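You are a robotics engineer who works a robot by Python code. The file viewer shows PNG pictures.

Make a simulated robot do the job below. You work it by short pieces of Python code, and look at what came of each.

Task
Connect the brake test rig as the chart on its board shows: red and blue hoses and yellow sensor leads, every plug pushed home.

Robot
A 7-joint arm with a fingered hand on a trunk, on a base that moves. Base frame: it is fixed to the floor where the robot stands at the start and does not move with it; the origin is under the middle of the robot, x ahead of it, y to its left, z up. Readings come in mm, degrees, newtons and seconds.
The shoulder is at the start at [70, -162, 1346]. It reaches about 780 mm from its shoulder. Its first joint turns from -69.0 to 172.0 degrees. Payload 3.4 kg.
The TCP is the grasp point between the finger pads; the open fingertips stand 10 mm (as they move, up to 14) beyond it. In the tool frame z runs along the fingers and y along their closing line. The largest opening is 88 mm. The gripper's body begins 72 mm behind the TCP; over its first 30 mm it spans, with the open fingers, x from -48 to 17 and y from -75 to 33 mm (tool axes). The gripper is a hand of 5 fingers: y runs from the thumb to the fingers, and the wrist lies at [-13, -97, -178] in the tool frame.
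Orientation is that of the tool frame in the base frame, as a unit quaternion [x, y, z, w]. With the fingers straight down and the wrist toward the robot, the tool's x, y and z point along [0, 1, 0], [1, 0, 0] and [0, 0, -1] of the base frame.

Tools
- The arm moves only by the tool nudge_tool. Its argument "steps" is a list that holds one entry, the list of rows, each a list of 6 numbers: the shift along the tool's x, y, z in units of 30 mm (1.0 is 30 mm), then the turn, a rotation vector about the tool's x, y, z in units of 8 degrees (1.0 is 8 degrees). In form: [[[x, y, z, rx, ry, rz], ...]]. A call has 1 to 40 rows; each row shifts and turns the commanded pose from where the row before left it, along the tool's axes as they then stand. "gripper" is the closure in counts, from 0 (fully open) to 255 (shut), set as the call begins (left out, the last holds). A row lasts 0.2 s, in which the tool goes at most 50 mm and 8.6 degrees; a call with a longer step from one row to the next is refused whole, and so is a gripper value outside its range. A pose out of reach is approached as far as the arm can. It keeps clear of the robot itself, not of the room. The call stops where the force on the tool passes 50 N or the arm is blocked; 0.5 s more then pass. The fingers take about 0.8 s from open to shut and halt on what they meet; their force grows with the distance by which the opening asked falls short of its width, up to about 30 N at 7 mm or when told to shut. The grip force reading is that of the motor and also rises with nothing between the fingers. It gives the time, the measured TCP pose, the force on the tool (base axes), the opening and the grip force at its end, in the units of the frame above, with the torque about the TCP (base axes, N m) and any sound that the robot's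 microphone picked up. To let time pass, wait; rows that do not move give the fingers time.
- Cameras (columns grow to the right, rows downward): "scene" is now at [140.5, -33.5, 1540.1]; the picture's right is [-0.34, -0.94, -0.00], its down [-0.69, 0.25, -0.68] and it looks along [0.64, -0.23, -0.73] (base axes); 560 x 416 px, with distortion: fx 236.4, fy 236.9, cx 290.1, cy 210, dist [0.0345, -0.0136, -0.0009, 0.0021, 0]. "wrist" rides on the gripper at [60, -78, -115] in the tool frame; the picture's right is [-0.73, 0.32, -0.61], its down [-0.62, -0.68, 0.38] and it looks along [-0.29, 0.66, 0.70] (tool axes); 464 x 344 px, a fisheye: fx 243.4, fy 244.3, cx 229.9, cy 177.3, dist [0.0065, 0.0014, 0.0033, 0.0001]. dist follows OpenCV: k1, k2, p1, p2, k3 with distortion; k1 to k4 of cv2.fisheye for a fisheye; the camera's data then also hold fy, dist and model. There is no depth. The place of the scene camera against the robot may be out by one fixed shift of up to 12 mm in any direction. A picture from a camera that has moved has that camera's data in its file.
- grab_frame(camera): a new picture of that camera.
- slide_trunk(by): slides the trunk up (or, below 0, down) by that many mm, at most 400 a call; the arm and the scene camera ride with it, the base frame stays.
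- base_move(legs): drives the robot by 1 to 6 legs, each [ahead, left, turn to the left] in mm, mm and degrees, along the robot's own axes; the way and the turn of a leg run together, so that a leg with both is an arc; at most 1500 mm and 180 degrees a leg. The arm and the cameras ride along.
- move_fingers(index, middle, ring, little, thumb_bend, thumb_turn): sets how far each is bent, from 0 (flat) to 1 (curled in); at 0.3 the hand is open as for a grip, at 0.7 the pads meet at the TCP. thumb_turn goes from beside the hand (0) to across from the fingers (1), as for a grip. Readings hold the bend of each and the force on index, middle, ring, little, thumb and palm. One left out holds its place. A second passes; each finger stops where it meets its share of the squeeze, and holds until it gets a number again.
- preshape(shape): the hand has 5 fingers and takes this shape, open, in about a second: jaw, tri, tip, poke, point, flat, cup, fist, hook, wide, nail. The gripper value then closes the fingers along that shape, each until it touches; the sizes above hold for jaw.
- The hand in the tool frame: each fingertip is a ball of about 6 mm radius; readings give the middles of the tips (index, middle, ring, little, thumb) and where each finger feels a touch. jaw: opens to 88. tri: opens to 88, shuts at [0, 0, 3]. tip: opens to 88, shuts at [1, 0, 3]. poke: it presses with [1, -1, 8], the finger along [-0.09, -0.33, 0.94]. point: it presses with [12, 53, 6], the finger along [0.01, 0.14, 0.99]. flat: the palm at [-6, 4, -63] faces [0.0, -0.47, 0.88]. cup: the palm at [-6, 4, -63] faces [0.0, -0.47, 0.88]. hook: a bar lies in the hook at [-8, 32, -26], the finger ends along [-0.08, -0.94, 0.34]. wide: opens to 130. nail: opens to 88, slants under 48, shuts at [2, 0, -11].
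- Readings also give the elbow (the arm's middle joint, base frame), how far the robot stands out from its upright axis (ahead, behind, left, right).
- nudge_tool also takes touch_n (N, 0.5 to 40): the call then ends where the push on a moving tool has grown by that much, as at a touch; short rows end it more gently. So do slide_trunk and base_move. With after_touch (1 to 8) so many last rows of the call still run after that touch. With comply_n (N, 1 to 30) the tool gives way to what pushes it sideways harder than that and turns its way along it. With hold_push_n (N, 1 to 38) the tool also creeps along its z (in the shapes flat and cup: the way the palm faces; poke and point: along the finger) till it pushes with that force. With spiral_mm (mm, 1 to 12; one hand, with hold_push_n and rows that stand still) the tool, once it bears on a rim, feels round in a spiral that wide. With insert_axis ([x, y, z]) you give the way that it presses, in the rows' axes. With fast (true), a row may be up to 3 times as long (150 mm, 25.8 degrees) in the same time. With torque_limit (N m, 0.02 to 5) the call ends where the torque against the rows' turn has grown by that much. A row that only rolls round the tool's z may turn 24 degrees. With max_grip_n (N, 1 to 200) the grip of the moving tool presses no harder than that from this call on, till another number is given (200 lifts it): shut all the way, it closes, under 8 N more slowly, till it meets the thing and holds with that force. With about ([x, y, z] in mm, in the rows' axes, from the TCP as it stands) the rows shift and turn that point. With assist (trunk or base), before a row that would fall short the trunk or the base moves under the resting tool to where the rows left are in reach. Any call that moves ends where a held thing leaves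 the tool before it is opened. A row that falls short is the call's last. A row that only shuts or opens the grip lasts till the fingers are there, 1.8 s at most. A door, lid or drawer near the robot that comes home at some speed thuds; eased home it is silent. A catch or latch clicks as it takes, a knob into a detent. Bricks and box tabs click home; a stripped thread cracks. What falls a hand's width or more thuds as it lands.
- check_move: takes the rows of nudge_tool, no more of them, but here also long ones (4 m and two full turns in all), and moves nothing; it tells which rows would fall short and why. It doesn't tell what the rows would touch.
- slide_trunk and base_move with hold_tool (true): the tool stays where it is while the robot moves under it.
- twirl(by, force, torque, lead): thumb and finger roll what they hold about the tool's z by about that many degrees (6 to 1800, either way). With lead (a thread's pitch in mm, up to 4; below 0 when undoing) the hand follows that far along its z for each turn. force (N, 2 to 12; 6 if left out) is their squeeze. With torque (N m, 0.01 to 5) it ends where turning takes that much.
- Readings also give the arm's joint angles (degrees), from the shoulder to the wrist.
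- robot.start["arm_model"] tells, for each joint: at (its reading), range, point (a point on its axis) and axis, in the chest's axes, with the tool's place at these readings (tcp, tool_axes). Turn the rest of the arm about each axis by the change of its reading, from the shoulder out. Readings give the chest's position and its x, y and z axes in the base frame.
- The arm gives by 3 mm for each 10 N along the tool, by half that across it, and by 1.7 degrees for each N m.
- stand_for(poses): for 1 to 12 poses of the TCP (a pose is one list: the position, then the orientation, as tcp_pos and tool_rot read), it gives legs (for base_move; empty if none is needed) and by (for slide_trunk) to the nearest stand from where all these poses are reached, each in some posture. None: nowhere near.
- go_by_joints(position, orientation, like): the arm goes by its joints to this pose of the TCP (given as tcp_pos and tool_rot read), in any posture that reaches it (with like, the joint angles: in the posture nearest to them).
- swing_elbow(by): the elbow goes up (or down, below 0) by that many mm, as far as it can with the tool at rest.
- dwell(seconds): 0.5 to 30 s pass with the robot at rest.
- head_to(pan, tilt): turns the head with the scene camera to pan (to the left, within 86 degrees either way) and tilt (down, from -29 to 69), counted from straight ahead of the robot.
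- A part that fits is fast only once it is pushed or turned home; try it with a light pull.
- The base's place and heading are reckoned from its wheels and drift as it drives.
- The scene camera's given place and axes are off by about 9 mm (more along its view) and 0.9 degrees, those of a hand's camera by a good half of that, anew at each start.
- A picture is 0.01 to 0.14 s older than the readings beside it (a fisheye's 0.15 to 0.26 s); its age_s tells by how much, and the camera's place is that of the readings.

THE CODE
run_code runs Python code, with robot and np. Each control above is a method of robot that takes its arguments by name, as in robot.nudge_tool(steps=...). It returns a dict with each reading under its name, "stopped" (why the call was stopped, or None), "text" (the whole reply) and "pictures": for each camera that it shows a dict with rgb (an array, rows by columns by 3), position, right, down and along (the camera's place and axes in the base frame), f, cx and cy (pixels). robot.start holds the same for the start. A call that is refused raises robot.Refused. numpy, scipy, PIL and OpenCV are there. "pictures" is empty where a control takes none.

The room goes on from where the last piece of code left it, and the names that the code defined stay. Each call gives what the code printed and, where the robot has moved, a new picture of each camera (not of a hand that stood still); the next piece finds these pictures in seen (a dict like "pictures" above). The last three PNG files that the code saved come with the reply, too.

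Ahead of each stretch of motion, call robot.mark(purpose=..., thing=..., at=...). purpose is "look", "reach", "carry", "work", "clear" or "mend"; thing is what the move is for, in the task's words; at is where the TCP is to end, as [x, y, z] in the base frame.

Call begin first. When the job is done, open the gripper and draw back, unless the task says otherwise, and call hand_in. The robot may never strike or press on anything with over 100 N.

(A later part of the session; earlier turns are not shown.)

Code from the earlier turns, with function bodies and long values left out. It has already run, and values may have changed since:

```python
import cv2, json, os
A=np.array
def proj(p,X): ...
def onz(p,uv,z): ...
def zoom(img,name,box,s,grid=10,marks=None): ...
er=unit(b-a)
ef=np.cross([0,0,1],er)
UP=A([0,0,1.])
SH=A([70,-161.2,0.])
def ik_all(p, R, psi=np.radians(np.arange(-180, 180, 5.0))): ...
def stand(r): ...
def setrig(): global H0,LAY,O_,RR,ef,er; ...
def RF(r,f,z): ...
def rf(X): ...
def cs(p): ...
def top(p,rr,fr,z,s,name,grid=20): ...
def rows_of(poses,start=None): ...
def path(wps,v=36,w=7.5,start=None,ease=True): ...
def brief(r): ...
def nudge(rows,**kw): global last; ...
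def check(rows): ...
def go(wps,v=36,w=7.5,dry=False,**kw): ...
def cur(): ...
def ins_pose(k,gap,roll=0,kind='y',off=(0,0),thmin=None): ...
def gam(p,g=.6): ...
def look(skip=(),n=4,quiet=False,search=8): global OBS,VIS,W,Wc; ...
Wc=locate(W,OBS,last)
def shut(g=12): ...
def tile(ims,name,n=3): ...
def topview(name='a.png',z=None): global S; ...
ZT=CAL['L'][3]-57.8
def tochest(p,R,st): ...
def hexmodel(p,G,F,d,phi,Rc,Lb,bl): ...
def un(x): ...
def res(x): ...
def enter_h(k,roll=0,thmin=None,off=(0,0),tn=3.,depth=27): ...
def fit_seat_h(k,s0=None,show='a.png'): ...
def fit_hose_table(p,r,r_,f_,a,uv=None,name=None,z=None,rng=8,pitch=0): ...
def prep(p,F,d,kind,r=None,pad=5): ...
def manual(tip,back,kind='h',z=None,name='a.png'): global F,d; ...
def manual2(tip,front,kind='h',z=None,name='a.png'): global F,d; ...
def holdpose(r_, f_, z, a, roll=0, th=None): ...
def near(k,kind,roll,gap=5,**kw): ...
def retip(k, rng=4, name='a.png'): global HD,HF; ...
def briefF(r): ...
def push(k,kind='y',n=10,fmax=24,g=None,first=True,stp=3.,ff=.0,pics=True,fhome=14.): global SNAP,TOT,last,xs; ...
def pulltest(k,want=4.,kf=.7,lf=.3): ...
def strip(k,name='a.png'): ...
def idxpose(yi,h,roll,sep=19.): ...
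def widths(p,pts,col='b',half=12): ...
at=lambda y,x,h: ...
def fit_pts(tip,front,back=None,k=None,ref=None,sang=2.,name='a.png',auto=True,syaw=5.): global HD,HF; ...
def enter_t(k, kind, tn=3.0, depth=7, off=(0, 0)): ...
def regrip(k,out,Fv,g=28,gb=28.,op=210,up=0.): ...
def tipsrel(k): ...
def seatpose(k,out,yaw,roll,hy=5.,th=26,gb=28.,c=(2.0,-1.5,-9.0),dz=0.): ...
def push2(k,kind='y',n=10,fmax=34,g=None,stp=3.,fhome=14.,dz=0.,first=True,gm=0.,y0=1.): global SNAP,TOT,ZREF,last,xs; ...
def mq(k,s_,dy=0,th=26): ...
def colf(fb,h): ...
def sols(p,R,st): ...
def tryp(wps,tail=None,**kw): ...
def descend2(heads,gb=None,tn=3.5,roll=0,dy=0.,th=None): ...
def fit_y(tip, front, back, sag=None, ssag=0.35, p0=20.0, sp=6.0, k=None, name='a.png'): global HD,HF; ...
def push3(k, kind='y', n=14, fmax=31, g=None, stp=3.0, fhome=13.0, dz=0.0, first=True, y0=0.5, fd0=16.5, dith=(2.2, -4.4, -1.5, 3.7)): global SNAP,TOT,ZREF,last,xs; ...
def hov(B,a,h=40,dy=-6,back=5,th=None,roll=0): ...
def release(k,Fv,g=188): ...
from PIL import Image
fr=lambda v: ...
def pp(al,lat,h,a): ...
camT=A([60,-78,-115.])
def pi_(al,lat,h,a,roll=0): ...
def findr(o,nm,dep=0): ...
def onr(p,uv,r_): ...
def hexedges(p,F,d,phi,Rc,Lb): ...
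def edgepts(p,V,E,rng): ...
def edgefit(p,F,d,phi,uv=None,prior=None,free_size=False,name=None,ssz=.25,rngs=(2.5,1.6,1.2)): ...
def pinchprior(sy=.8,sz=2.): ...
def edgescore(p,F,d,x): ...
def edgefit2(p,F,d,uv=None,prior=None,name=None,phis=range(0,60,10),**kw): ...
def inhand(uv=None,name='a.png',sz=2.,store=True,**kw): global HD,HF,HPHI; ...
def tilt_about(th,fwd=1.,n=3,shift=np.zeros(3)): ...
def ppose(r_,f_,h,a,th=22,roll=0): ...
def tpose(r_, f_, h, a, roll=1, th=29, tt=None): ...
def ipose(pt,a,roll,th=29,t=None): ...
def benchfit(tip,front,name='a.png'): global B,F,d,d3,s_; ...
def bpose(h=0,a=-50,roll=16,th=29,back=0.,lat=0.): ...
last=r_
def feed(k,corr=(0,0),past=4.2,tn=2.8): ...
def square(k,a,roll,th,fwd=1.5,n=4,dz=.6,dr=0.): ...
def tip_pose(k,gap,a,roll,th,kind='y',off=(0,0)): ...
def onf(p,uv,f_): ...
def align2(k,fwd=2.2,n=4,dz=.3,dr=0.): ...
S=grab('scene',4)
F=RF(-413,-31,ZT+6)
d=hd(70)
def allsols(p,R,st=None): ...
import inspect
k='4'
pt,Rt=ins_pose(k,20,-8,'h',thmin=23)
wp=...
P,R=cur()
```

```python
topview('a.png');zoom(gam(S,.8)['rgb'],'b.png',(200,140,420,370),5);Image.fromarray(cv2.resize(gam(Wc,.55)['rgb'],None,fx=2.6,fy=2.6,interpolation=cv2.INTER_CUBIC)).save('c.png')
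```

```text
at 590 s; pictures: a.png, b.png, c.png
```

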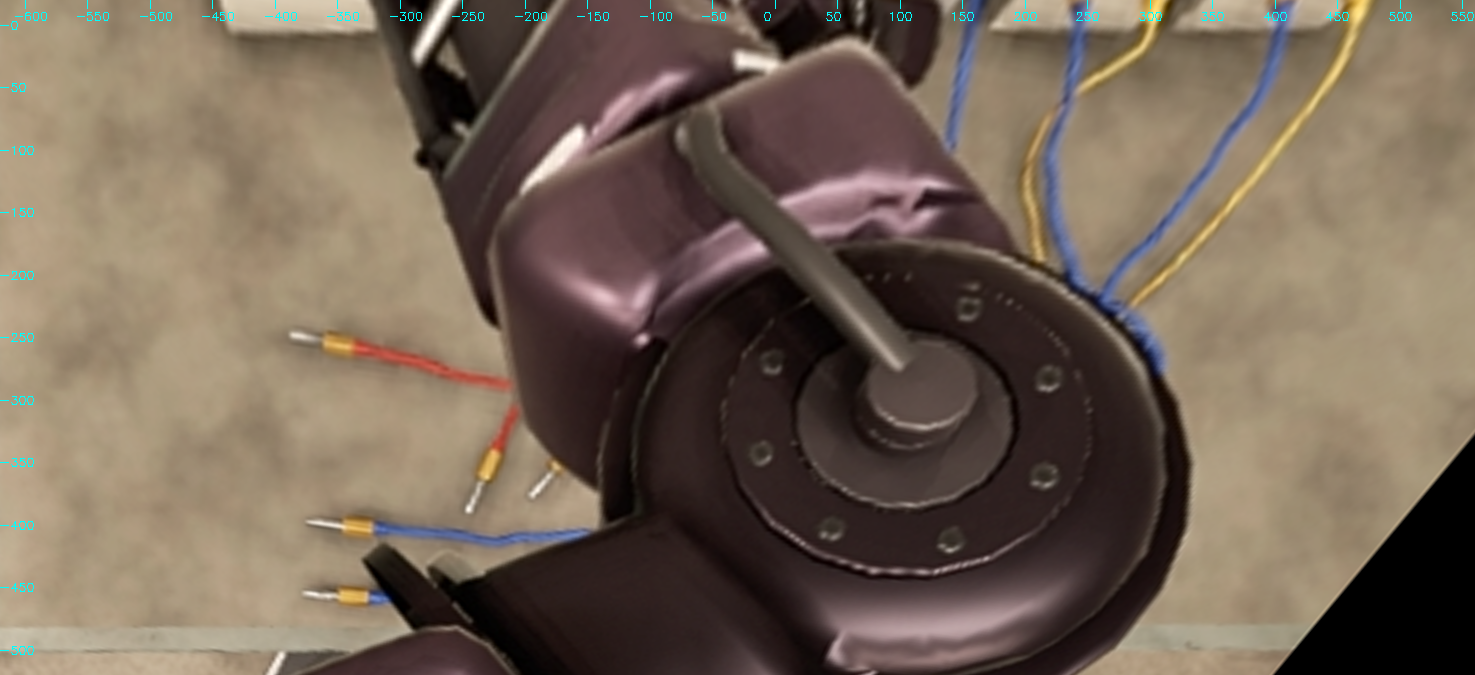

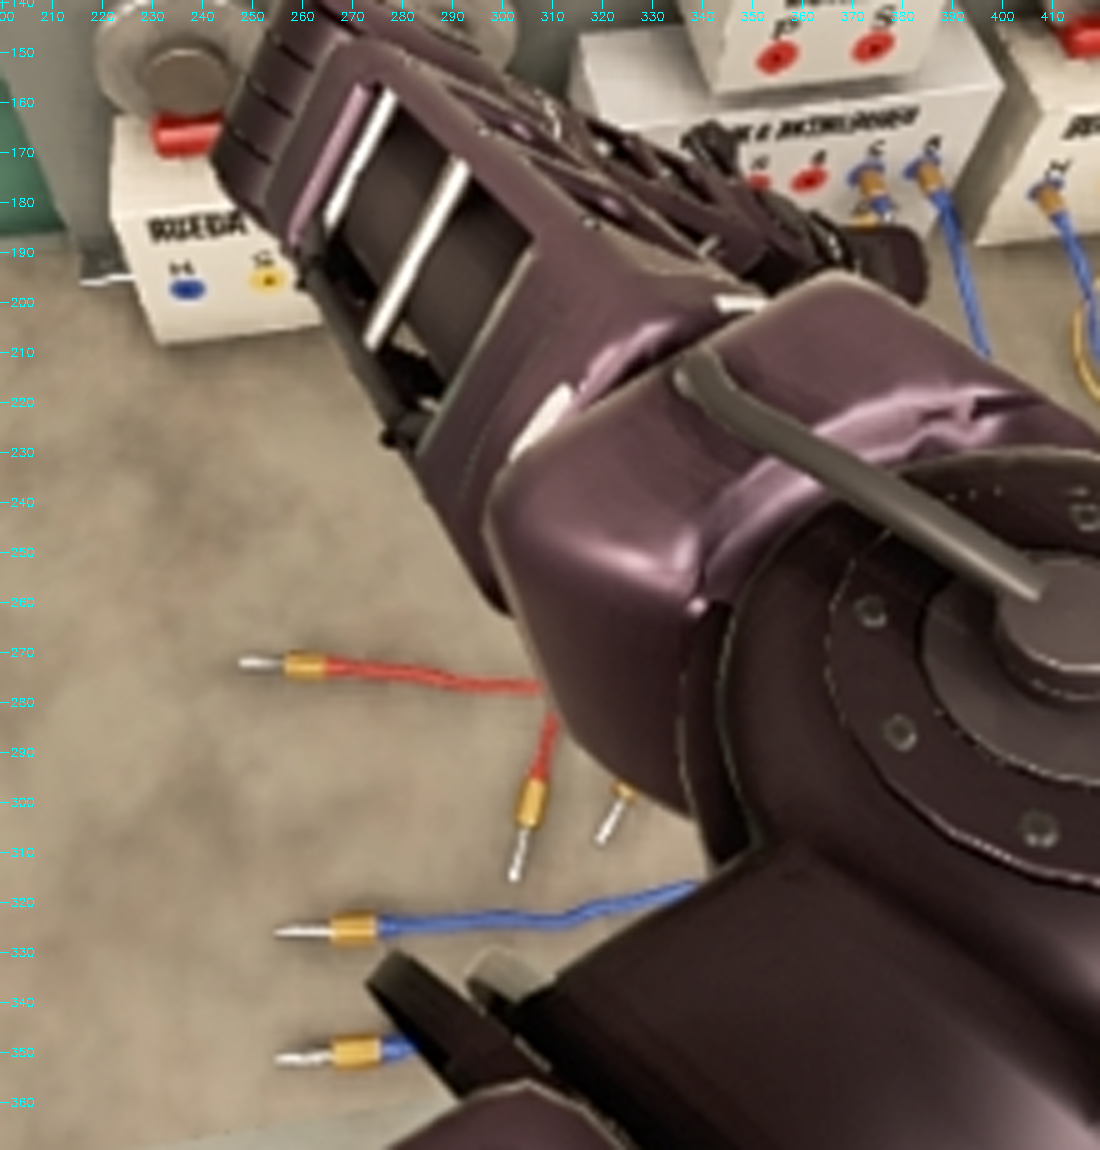

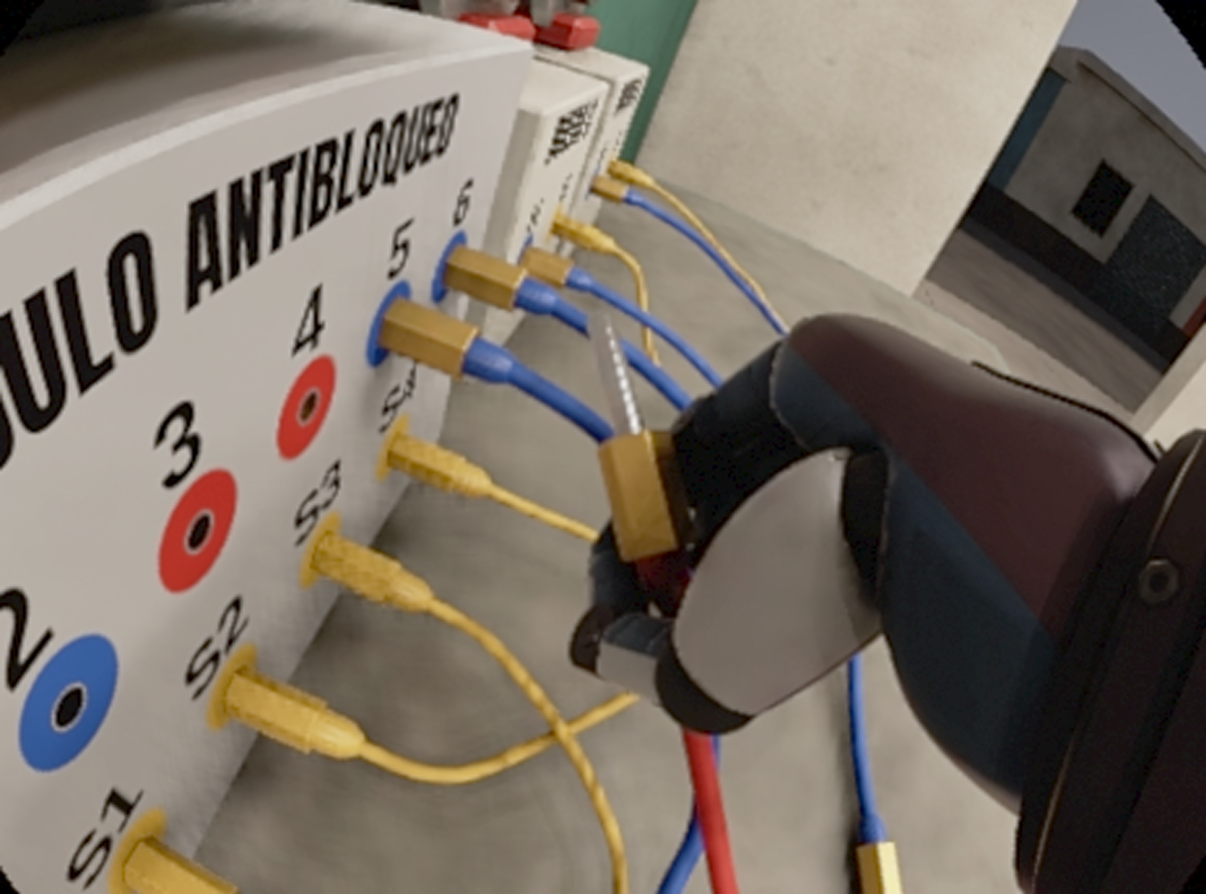

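```python
top(gam(Wc,.6),(-160,240),(-340,0),ZT+4,3,'a.png',20)
P,R=cur()
for nm,uv in(('tip',(231,121)),('front',(244,168)),('back',(253,211))):
    print(nm,[ (z,rf(onz(Wc,A(uv,float),z)).round(0).tolist()) for z in (975,985,995)])
print(rf(P+R@A(last['fingertips'][0])),rf(P+R@A(last['fingertips'][1])),rf(P+R@A(last['fingertips'][4])))
```

```text
tip [(975, [111.0, -50.0, 975.0]), (985, [93.0, -50.0, 985.0]), (995, [74.0, -51.0, 995.0])]
front [(975, [58.0, -71.0, 975.0]), (985, [45.0, -70.0, 985.0]), (995, [32.0, -69.0, 995.0])]
back [(975, [24.0, -83.0, 975.0]), (985, [14.0, -81.0, 985.0]), (995, [5.0, -78.0, 995.0])]
[ 23.5 -74.  973.3] [  14.2  -98.7 1001.2] [ 17.3 -75.6 971.9]
at 590 s; pictures: a.png
```

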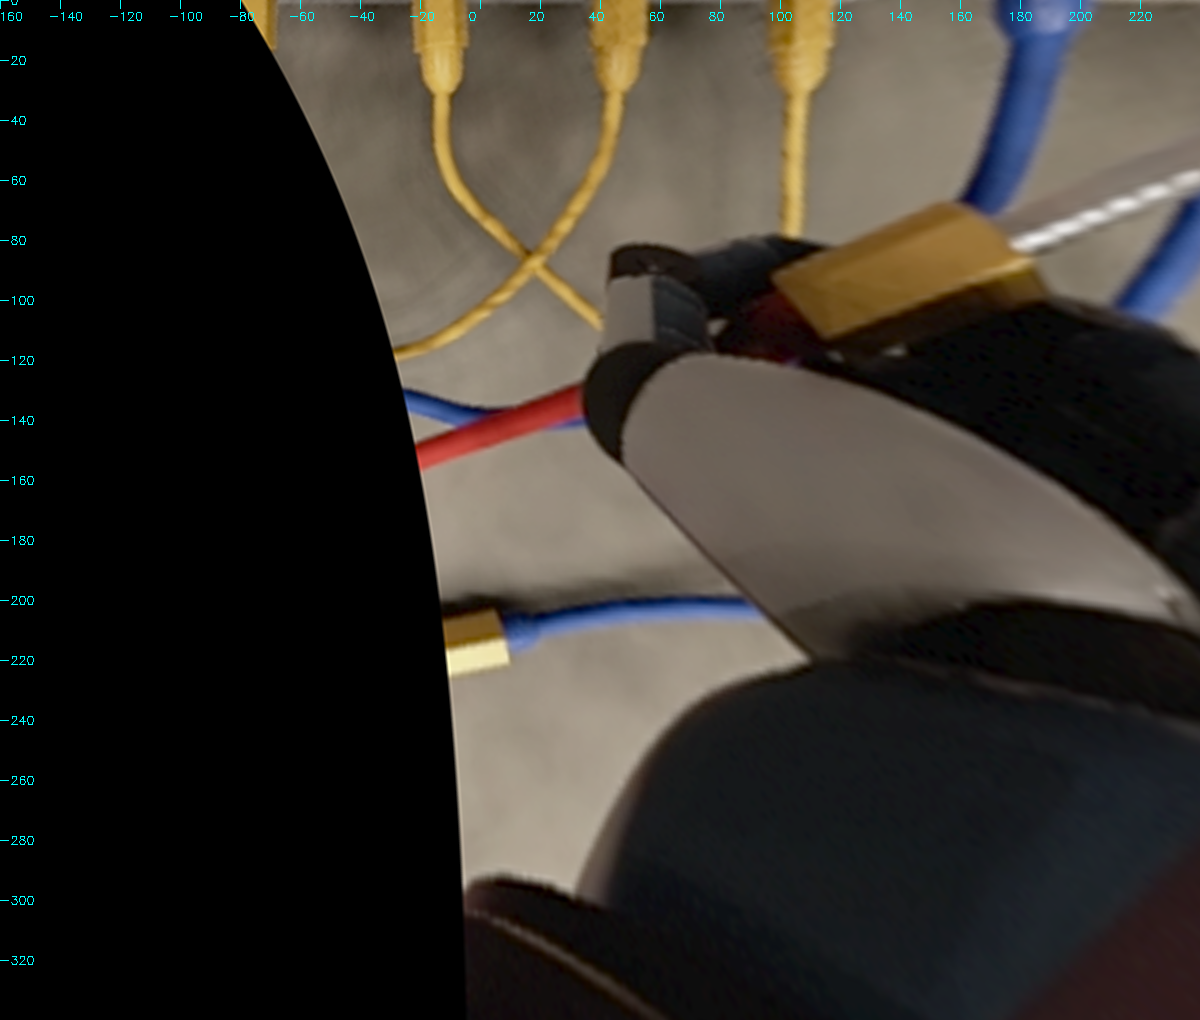

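```python
import os,glob
print(sorted([(round(os.path.getmtime(f)-os.path.getmtime('a.png')),f) for f in glob.glob('*.png')])[-12:])
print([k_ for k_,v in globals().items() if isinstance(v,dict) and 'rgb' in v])
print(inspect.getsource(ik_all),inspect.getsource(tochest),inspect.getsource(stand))
st=stand(last);q,el=ik_all(*tochest(P,R,st));print(st,len(q))
def elrf(e,st=st):
    a=np.radians(st[2]);return A([st[0],st[1],st[3]])+A([-np.sin(a),np.cos(a),0])*e[0]+A([-np.cos(a),-np.sin(a),0])*e[1]+A([0,0,e[2]])
o=np.argsort(q[:,2])
for i in o[::max(1,len(o)//25)]: print(q[i].round().astype(int),elrf(el[i]).round())
```

```text
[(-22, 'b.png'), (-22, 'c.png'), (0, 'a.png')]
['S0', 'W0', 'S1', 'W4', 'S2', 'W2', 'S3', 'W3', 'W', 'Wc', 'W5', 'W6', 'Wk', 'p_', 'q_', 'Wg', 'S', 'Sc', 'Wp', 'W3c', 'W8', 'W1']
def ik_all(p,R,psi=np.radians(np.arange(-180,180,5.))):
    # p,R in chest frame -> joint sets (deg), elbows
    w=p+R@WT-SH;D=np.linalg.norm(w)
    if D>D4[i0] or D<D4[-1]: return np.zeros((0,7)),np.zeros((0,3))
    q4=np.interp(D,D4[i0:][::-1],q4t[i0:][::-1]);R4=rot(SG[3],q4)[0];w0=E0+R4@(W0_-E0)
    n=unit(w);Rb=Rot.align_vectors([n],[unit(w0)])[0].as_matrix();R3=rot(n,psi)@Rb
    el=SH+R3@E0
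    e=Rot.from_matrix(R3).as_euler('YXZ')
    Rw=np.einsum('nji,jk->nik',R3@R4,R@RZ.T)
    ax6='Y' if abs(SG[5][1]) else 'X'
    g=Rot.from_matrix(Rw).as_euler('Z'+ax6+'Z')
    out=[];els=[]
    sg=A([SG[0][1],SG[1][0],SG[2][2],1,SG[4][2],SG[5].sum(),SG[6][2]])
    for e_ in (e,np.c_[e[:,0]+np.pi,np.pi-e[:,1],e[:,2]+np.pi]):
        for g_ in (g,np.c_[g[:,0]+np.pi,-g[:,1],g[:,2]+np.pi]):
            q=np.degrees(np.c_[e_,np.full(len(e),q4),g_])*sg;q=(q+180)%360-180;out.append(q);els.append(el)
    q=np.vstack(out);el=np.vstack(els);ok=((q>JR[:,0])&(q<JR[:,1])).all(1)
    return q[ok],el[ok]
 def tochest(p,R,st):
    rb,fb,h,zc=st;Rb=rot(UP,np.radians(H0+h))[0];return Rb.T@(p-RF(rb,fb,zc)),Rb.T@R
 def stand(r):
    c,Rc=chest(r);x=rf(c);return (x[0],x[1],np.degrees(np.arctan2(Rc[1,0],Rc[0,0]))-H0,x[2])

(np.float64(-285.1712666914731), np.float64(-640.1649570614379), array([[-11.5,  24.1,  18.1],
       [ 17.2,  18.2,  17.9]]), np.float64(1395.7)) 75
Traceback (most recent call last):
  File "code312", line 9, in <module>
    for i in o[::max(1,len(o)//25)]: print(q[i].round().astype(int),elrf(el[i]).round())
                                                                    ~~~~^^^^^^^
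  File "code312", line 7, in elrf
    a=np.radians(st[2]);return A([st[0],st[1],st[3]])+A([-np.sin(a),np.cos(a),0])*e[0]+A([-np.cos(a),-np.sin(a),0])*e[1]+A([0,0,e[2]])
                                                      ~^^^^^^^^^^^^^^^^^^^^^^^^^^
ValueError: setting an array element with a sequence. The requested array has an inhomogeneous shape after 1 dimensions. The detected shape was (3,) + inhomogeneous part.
at 590 s; pictures: none, as the robot has not moved
```

```python
H0=np.degrees(np.arctan2(ef[1],ef[0]));print(H0)
st=stand(last);q,el=ik_all(*tochest(P,R,st));print(st,len(q))
def elrf(e,st=None):
    st=st or stand(last);a=np.radians(st[2]);return A([st[0],st[1],st[3]])+A([-np.sin(a),np.cos(a),0])*e[0]+A([-np.cos(a),-np.sin(a),0])*e[1]+A([0,0,e[2]])
o=np.argsort(q[:,2])
for i in o[::max(1,len(o)//36)]: print(q[i].round().astype(int),elrf(el[i]).round())
print(elrf(SH),rf(S['position']))
```

```text
-21.579628933581535
(np.float64(-285.1712666914731), np.float64(-640.1649570614379), np.float64(39.730103405065265), np.float64(1395.7)) 75
[  76   74 -146   86   44  -63 -168] [ -42. -225. 1348.]
[  68   76 -135   86 -138   66    9] [ -31. -233. 1342.]
[  57   78 -120   86 -140   68    6] [ -21. -242. 1336.]
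[  26   79  -81   86 -145   73    0] [  -3. -261. 1320.]
[  -1   76  -47   86 -150   77   -6] [  10. -281. 1302.]
[ -9  74 -36  86  27 -78 170] [  14. -291. 1292.]
[ -14   71  -27   86 -156   80  -13] [  18. -301. 1282.]
[ -9  24  35  86 156  80 -70] [ -85. -410. 1120.]
[ -7  21  39  86 153  79 -73] [ -99. -410. 1114.]
[ -5  19  42  86 -30 -77 103] [-113. -410. 1109.]
[ -3  17  45  86 -32 -75 100] [-128. -409. 1105.]
[  0  14  48  86 145  73 -83] [-142. -407. 1102.]
[  2  12  52  86 -37 -71  94] [-157. -404. 1100.]
[  5  11  55  86 -40 -68  91] [-171. -400. 1099.]
[  7   9  58  86 138  66 -92] [-186. -396. 1099.]
[ 10   7  62  86 136  64 -95] [-200. -391. 1100.]
[ 13   6  65  86 134  61 -98] [-213. -385. 1102.]
[  16    5   69   86  132   58 -101] [-226. -378. 1105.]
[  19    4   73   86  130   55 -104] [-239. -371. 1108.]
[ 22   3  76  86 -52 -53  73] [-250. -363. 1113.]
[ 25   2  80  86 -53 -50  70] [-261. -354. 1119.]
[  28    2   84   86  125   47 -112] [-272. -345. 1126.]
[ 31   1  88  86 -56 -44  65] [-281. -336. 1133.]
[ 34   1  92  86 -57 -41  62] [-289. -327. 1141.]
[  38    2   95   86  122   38 -121] [-296. -317. 1150.]
[  41    2   99   86  121   34 -125] [-302. -307. 1159.]
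[  44    3  103   86  120   31 -128] [-306. -296. 1169.]
[  47    3  107   86  120   28 -132] [-310. -286. 1180.]
[  50    4  110   86  121   25 -136] [-312. -276. 1191.]
[ 53   6 114  86 -59 -22  39] [-313. -266. 1202.]
[ 56   7 118  86 -57 -19  34] [-313. -256. 1213.]
[  58    9  121   86  127   16 -153] [-311. -247. 1224.]
[  61   10  125   86  132   13 -163] [-308. -238. 1236.]
[ 66  14 131  86 -22  -9 -15] [-299. -221. 1259.]
[ 68  16 135  86  -1  -8 -41] [-292. -213. 1270.]
[ 71  19 138  86  21  -8 -66] [-285. -206. 1281.]
[  73   21  141   86 -143   10   94] [-276. -200. 1291.]
[  75   23  144   86 -133   13   80] [-267. -194. 1301.]
[-205.9 -483.3 1395.7] [-304.6 -514.9 1576.4]
at 590 s; pictures: none, as the robot has not moved
```

```python
CAMS=rf(S['position'])
def segd(a,b,c,d_):
    # min distance between segment a-b and many segments c-d_
    t=np.linspace(0,1,14)[:,None];pts=a+t*(b-a);v=d_-c;u=np.clip(((pts[:,None]-c)*v).sum(-1)/(v*v).sum(-1),0,1)
    return np.linalg.norm(pts[:,None]-(c+u[...,None]*v),axis=-1).min(0)
def occl(p,R,e,box=(-460,120,-480,-60),s=20):
    G=A([[r_,f_,ZT] for f_ in np.arange(box[3],box[2],-s) for r_ in np.arange(box[0],box[1],s)],float);c=np.tile(CAMS,(len(G),1))
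    w=rf(p+R@A([-13,-97,-178]));o=(segd(elrf(SH),e,c,G)<52)|(segd(e,w,c,G)<45)|(segd(w,rf(p+R@A([-12,-10,-45])),c,G)<42)
    return o.reshape(-1,len(np.arange(box[0],box[1],s)))
ims=[]
for e in [(-287,-209,1280),(-281,-336,1133),(-186,-396,1099),(-99,-410,1114),(-3,-261,1320)]:
    o=occl(P,R,A(e,float));ims.append(cv2.copyMakeBorder(cv2.resize((255-o*200).astype(np.uint8),None,fx=14,fy=14,interpolation=0),2,2,2,2,0))
tile(ims,'a.png')
```

```text
at 590 s; pictures: a.png
```

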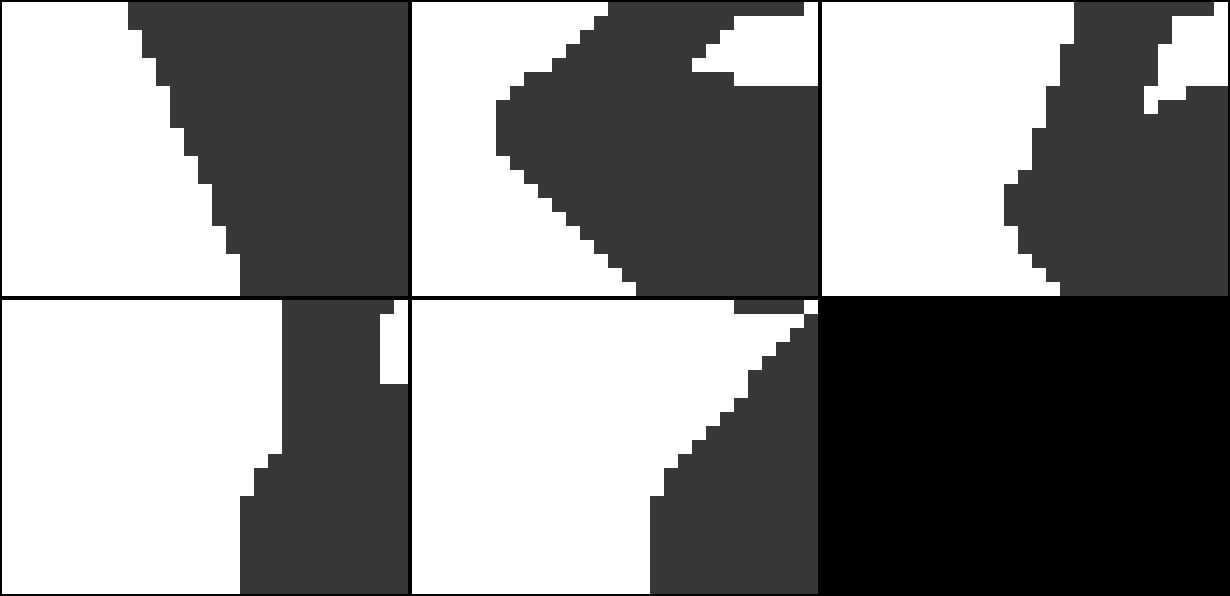

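```python
robot.mark(purpose='mend',thing='red hose: elbow down to see where it is caught',at=cur()[0].tolist())
last=robot.swing_elbow(by=-185);brief(last)
topview('a.png');top(gam(cs(S),.85),(-400,60),(-440,-40),ZT+5,2.6,'b.png',20)
```

```text
t 592.7 tcp [ 24.3 -74.2 960.4] F [-0.4  0.1 -1.2] w 0.0 ff [0.0, 0.5, 0.0, 0.0, 0.0, 0.0] tips [4.6, 1.8, -11.4] [0.8, -3.5, -12.2] q [36, 2, 94, 87, -57, -40, 59] el [-294. -322. 1145.] zc 1392.4 | None ['touch: [-, [-2.5, 0.0, -30.4], -, -, -]', 'out of reach, approached as far as the arm can: row 1']
at 593 s; pictures: scene, wrist, a.png, b.png
```

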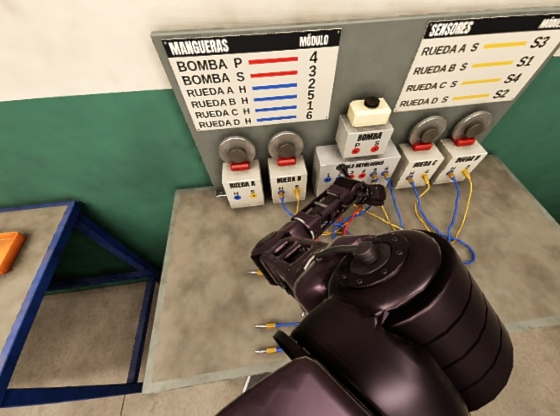

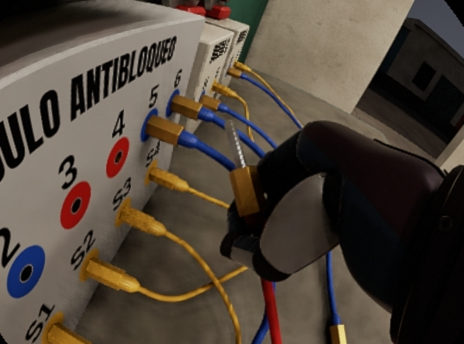

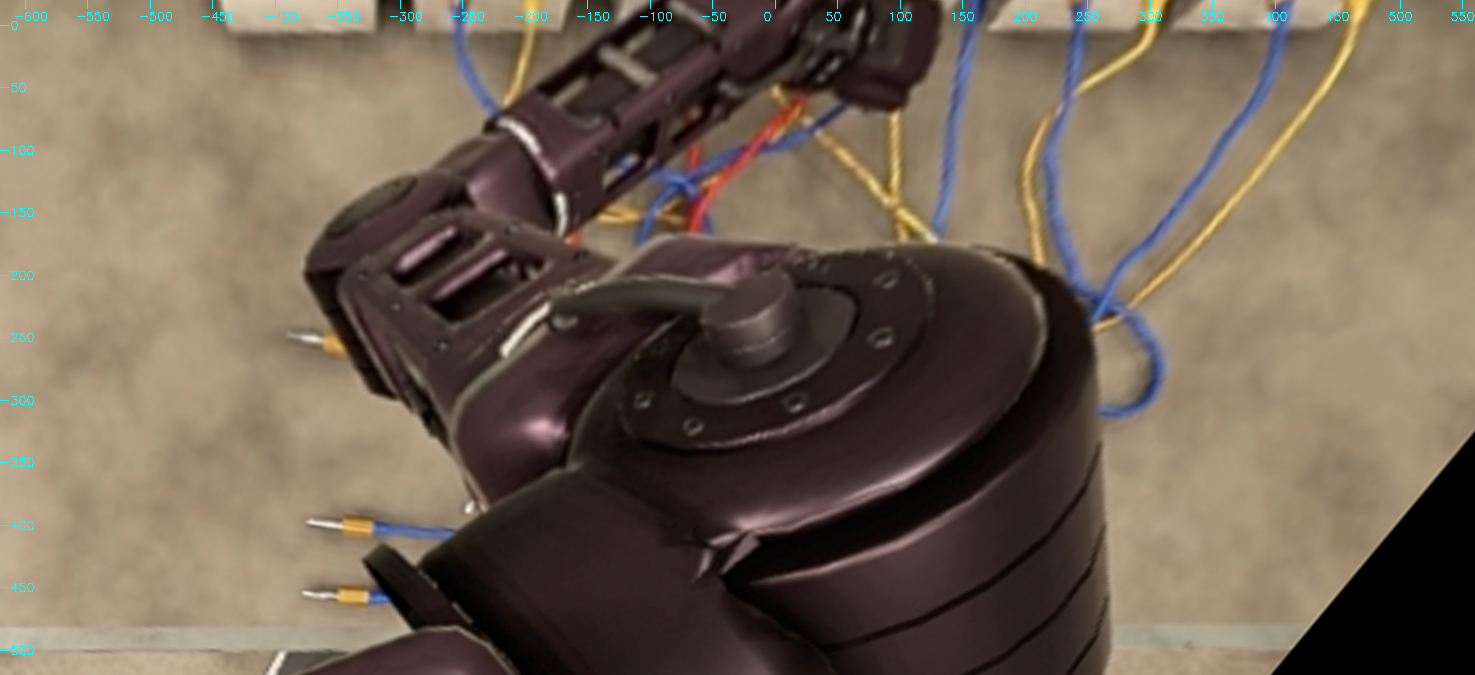

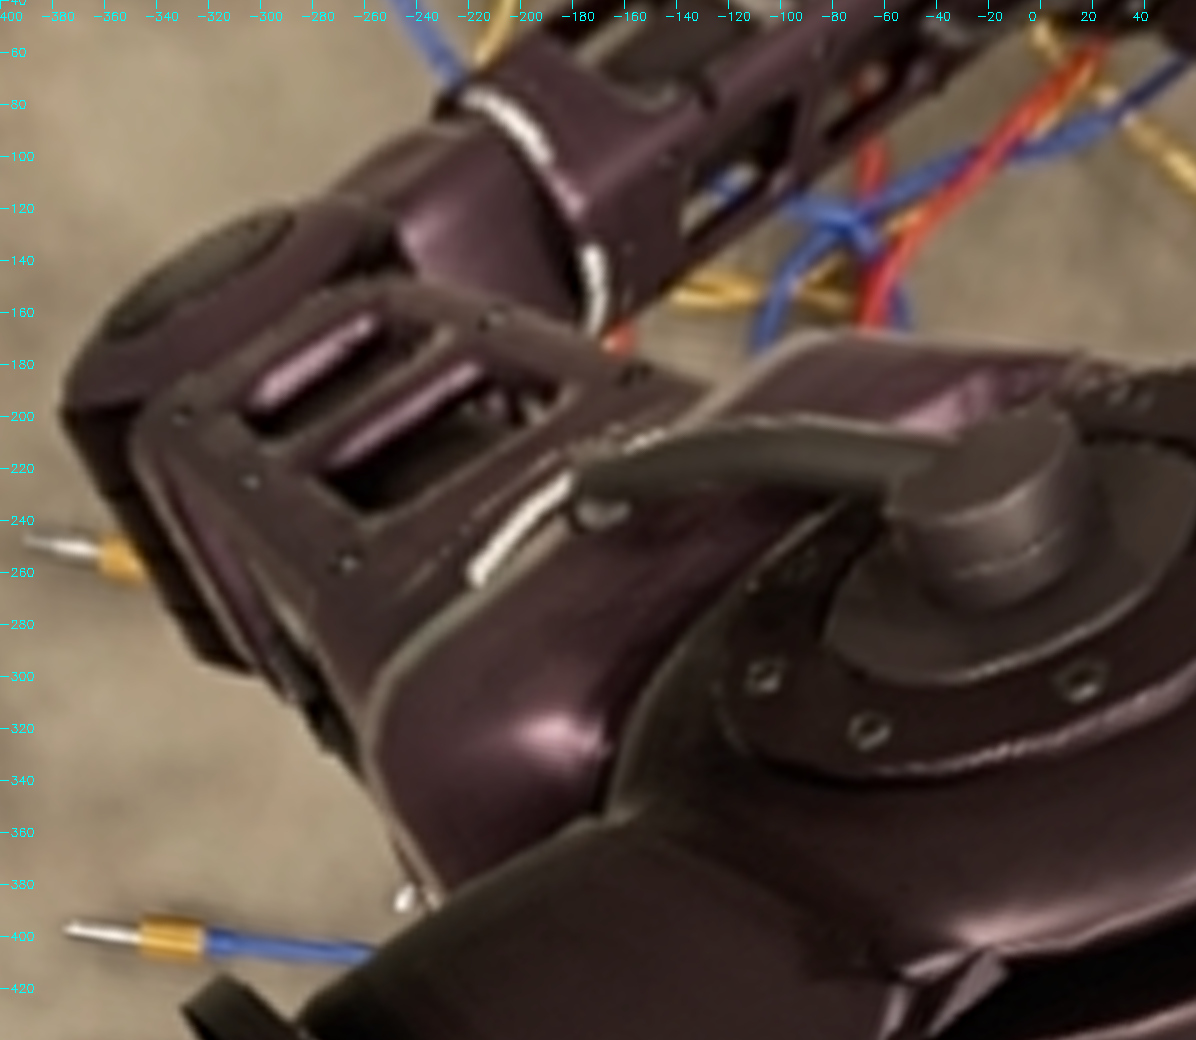

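```python
look(quiet=True);P,R=cur()
wp=[holdpose(26,-115,972,-12,-4,24),holdpose(36,-160,945,-42,4,27),holdpose(40,-166,ZT+24,-56,6,28)]
ok=tryp(wp,[holdpose(40,-166,ZT+4,-56,6,28)],v=20,w=6)
if ok:
    robot.mark(purpose='mend',thing='red hose plug: lay down for a new grip',at=wp[-1][0].tolist())
    go(wp,v=20,w=6);look();topview('a.png')
    Image.fromarray(cv2.resize(gam(Wc,.55)['rgb'],None,fx=2.6,fy=2.6,interpolation=cv2.INTER_CUBIC)).save('c.png')
```

```text
11 every row is in reach
t 595.9 tcp [ 25.  -73.4 961.5] F [-0.2 -0.1 -0.3] w 0.0 ff [0.0, 0.5, 0.0, 0.1, 0.1, 0.0] tips [4.6, 1.8, -11.4] [0.8, -3.5, -12.2] q [36, 2, 94, 87, -57, -40, 58] el [-294. -322. 1145.] zc 1392.4 | stopped in row 2: the held thing left the tool; the commanded pose is now the measured one ['touch: [-, [-1.4, 0.0, -31.2], -, -, -]', "joints allow a turn about the tool's z of: [180.0, -360.0]", 'stopped in row 2: the held thing left the tool; the commanded pose is now the measured one']
vis [ 24.  -74.3 961.8] cam [ -69.6  -59.5 1075.7] {'3': [0.1, -0.0], '4': [-0.1, -0.0]} []
at 596 s; pictures: scene, wrist, a.png, c.png
```

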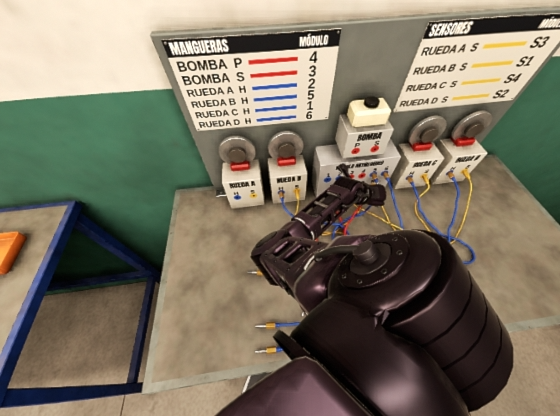

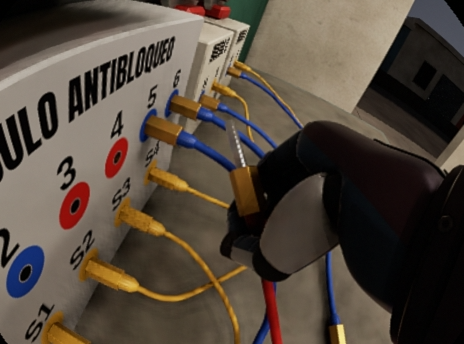

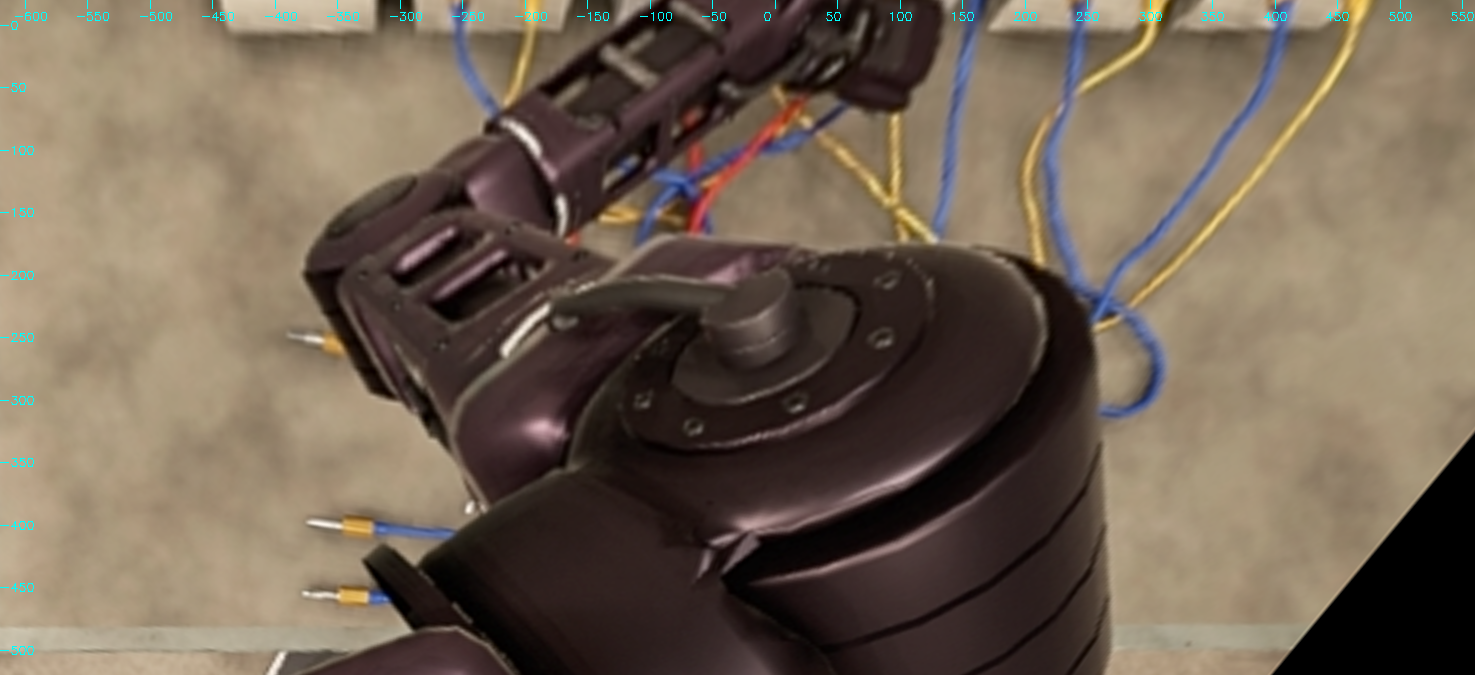

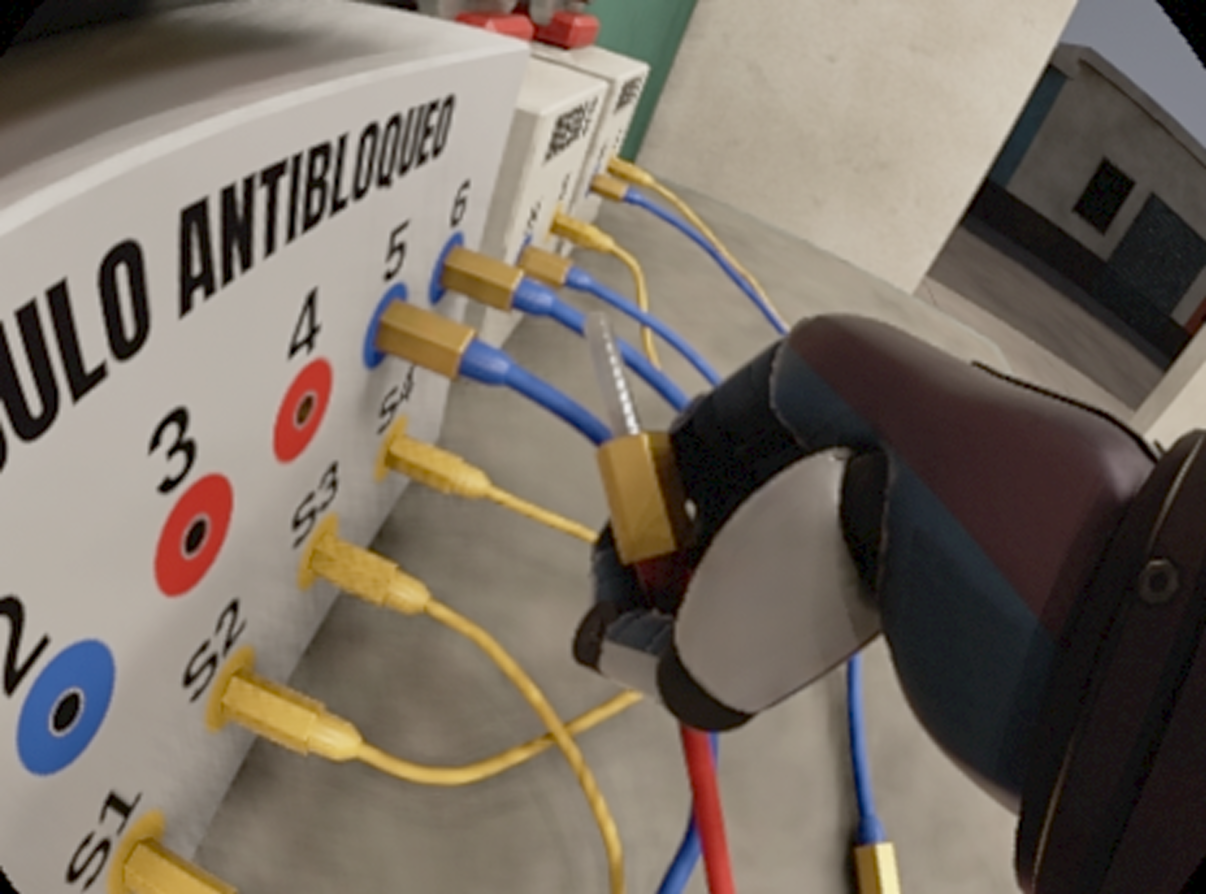

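```python
go(wp,v=20,w=6);look();topview('a.png')
Image.fromarray(cv2.resize(gam(Wc,.55)['rgb'],None,fx=2.6,fy=2.6,interpolation=cv2.INTER_CUBIC)).save('c.png')
```

```text
t 600.9 tcp [  41.8 -163.8  894. ] F [ 0.7 -0.2 -1. ] w 0.0 ff [0.0, 0.1, 0.0, 0.0, 0.0, 0.0] tips [4.9, 0.8, -9.7] [1.1, -5.5, -11.9] q [41, 8, 110, 74, -85, -51, 119] el [-277. -291. 1159.] zc 1392.4 | None ["joints allow a turn about the tool's z of: [130.0, -360.0]"]
vis [  42.1 -163.6  894.4] cam [   3.8 -110.7 1027.5] {} []
at 601 s; pictures: scene, wrist, a.png, c.png
```

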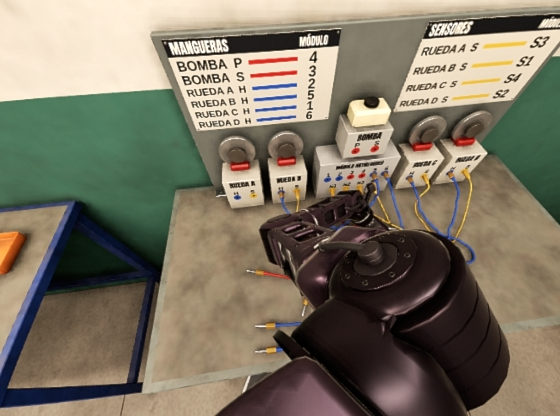

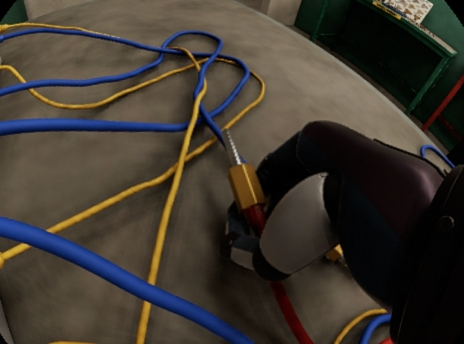

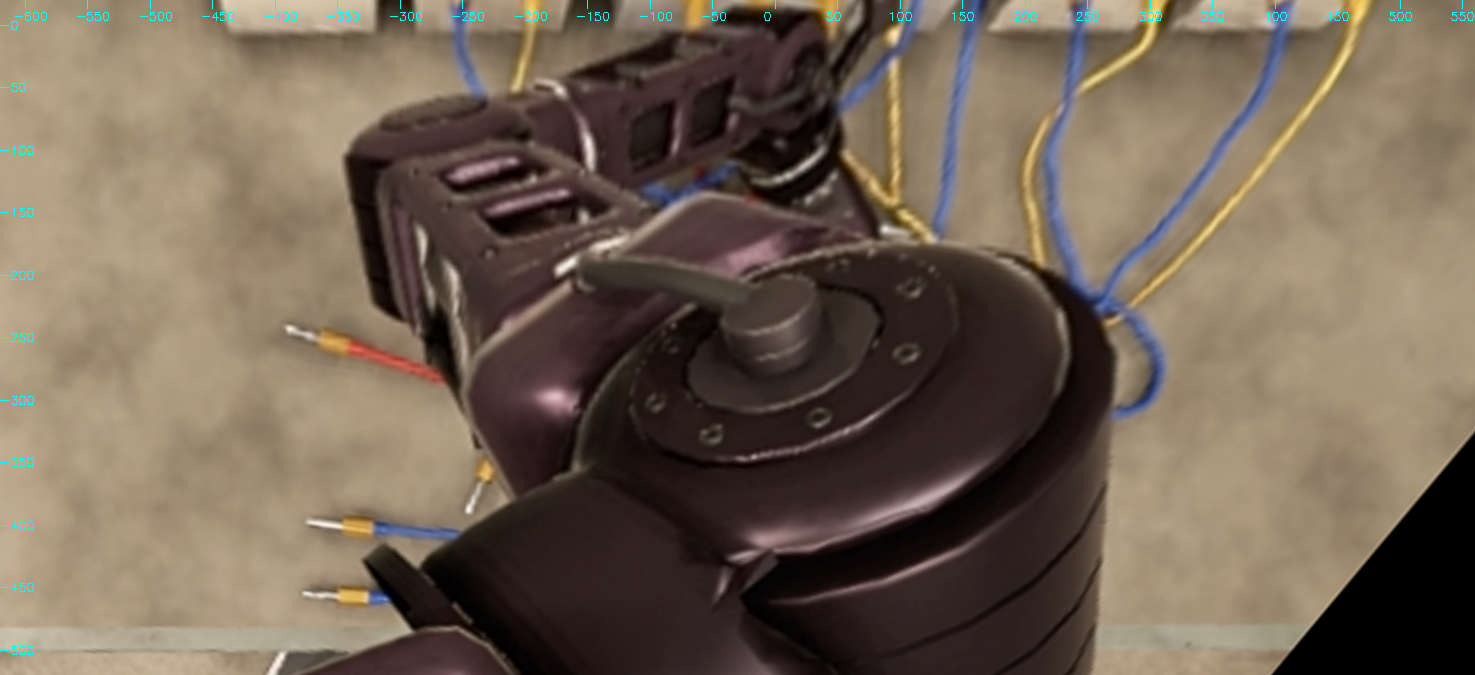

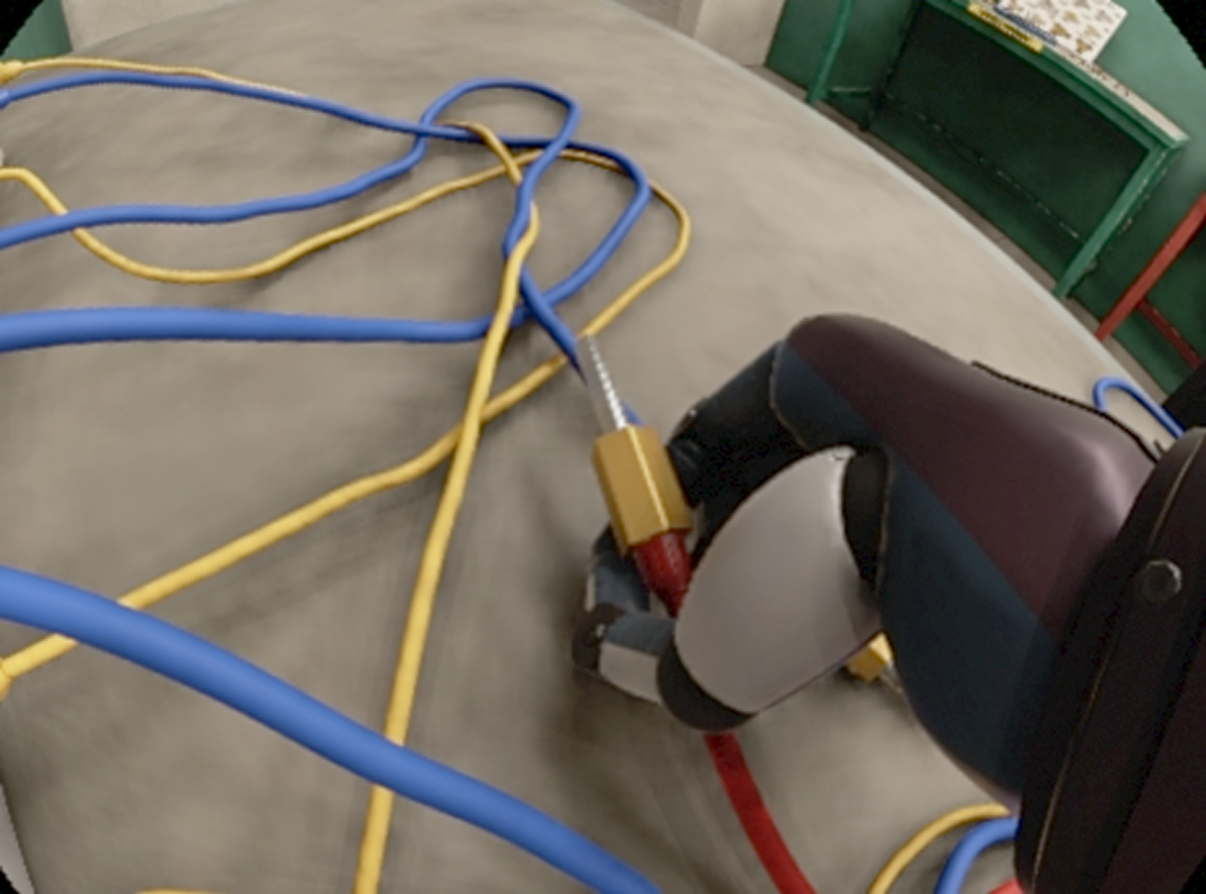

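```python
wp=[holdpose(42,-163,ZT+17,-12,0,23)];tail=[holdpose(42,-163,ZT+h,-12,0,23) for h in(13,10,8,6)]
ps=path(wp,v=15,w=7);rows=rows_of(ps+tail);print(check(rows)[:100])
robot.mark(purpose='mend',thing='red hose plug: lay down for a new grip',at=tail[-1][0].tolist())
nudge(rows,touch_n=3)
look();Image.fromarray(cv2.resize(gam(Wc,.55)['rgb'],None,fx=2.6,fy=2.6,interpolation=cv2.INTER_CUBIC)).save('c.png')
```

```text
every row is in reach
fingertips at the last pose, as now bent (base frame): [[720.0, -264.0, 886.0]
t 605.8 tcp [  43.7 -158.9  876.7] F [-0.9  0.8  1.9] w 0.0 ff [0.8, 0.0, 0.1, 0.1, 0.1, 0.0] tips [4.9, 0.8, -9.7] [1.1, -3.7, -11.1] q [27, 0, 102, 83, -45, -38, 62] el [-273. -361. 1115.] zc 1392.4 | None ['touch: [[3.1, 20.0, -23.7], -, -, -, -]', "joints allow a turn about the tool's z of: [130.0, -360.0]"]
vis [  44.2 -159.2  876.8] cam [ -30.9 -134.  1002.1] {} []
at 606 s; pictures: scene, wrist, c.png
```

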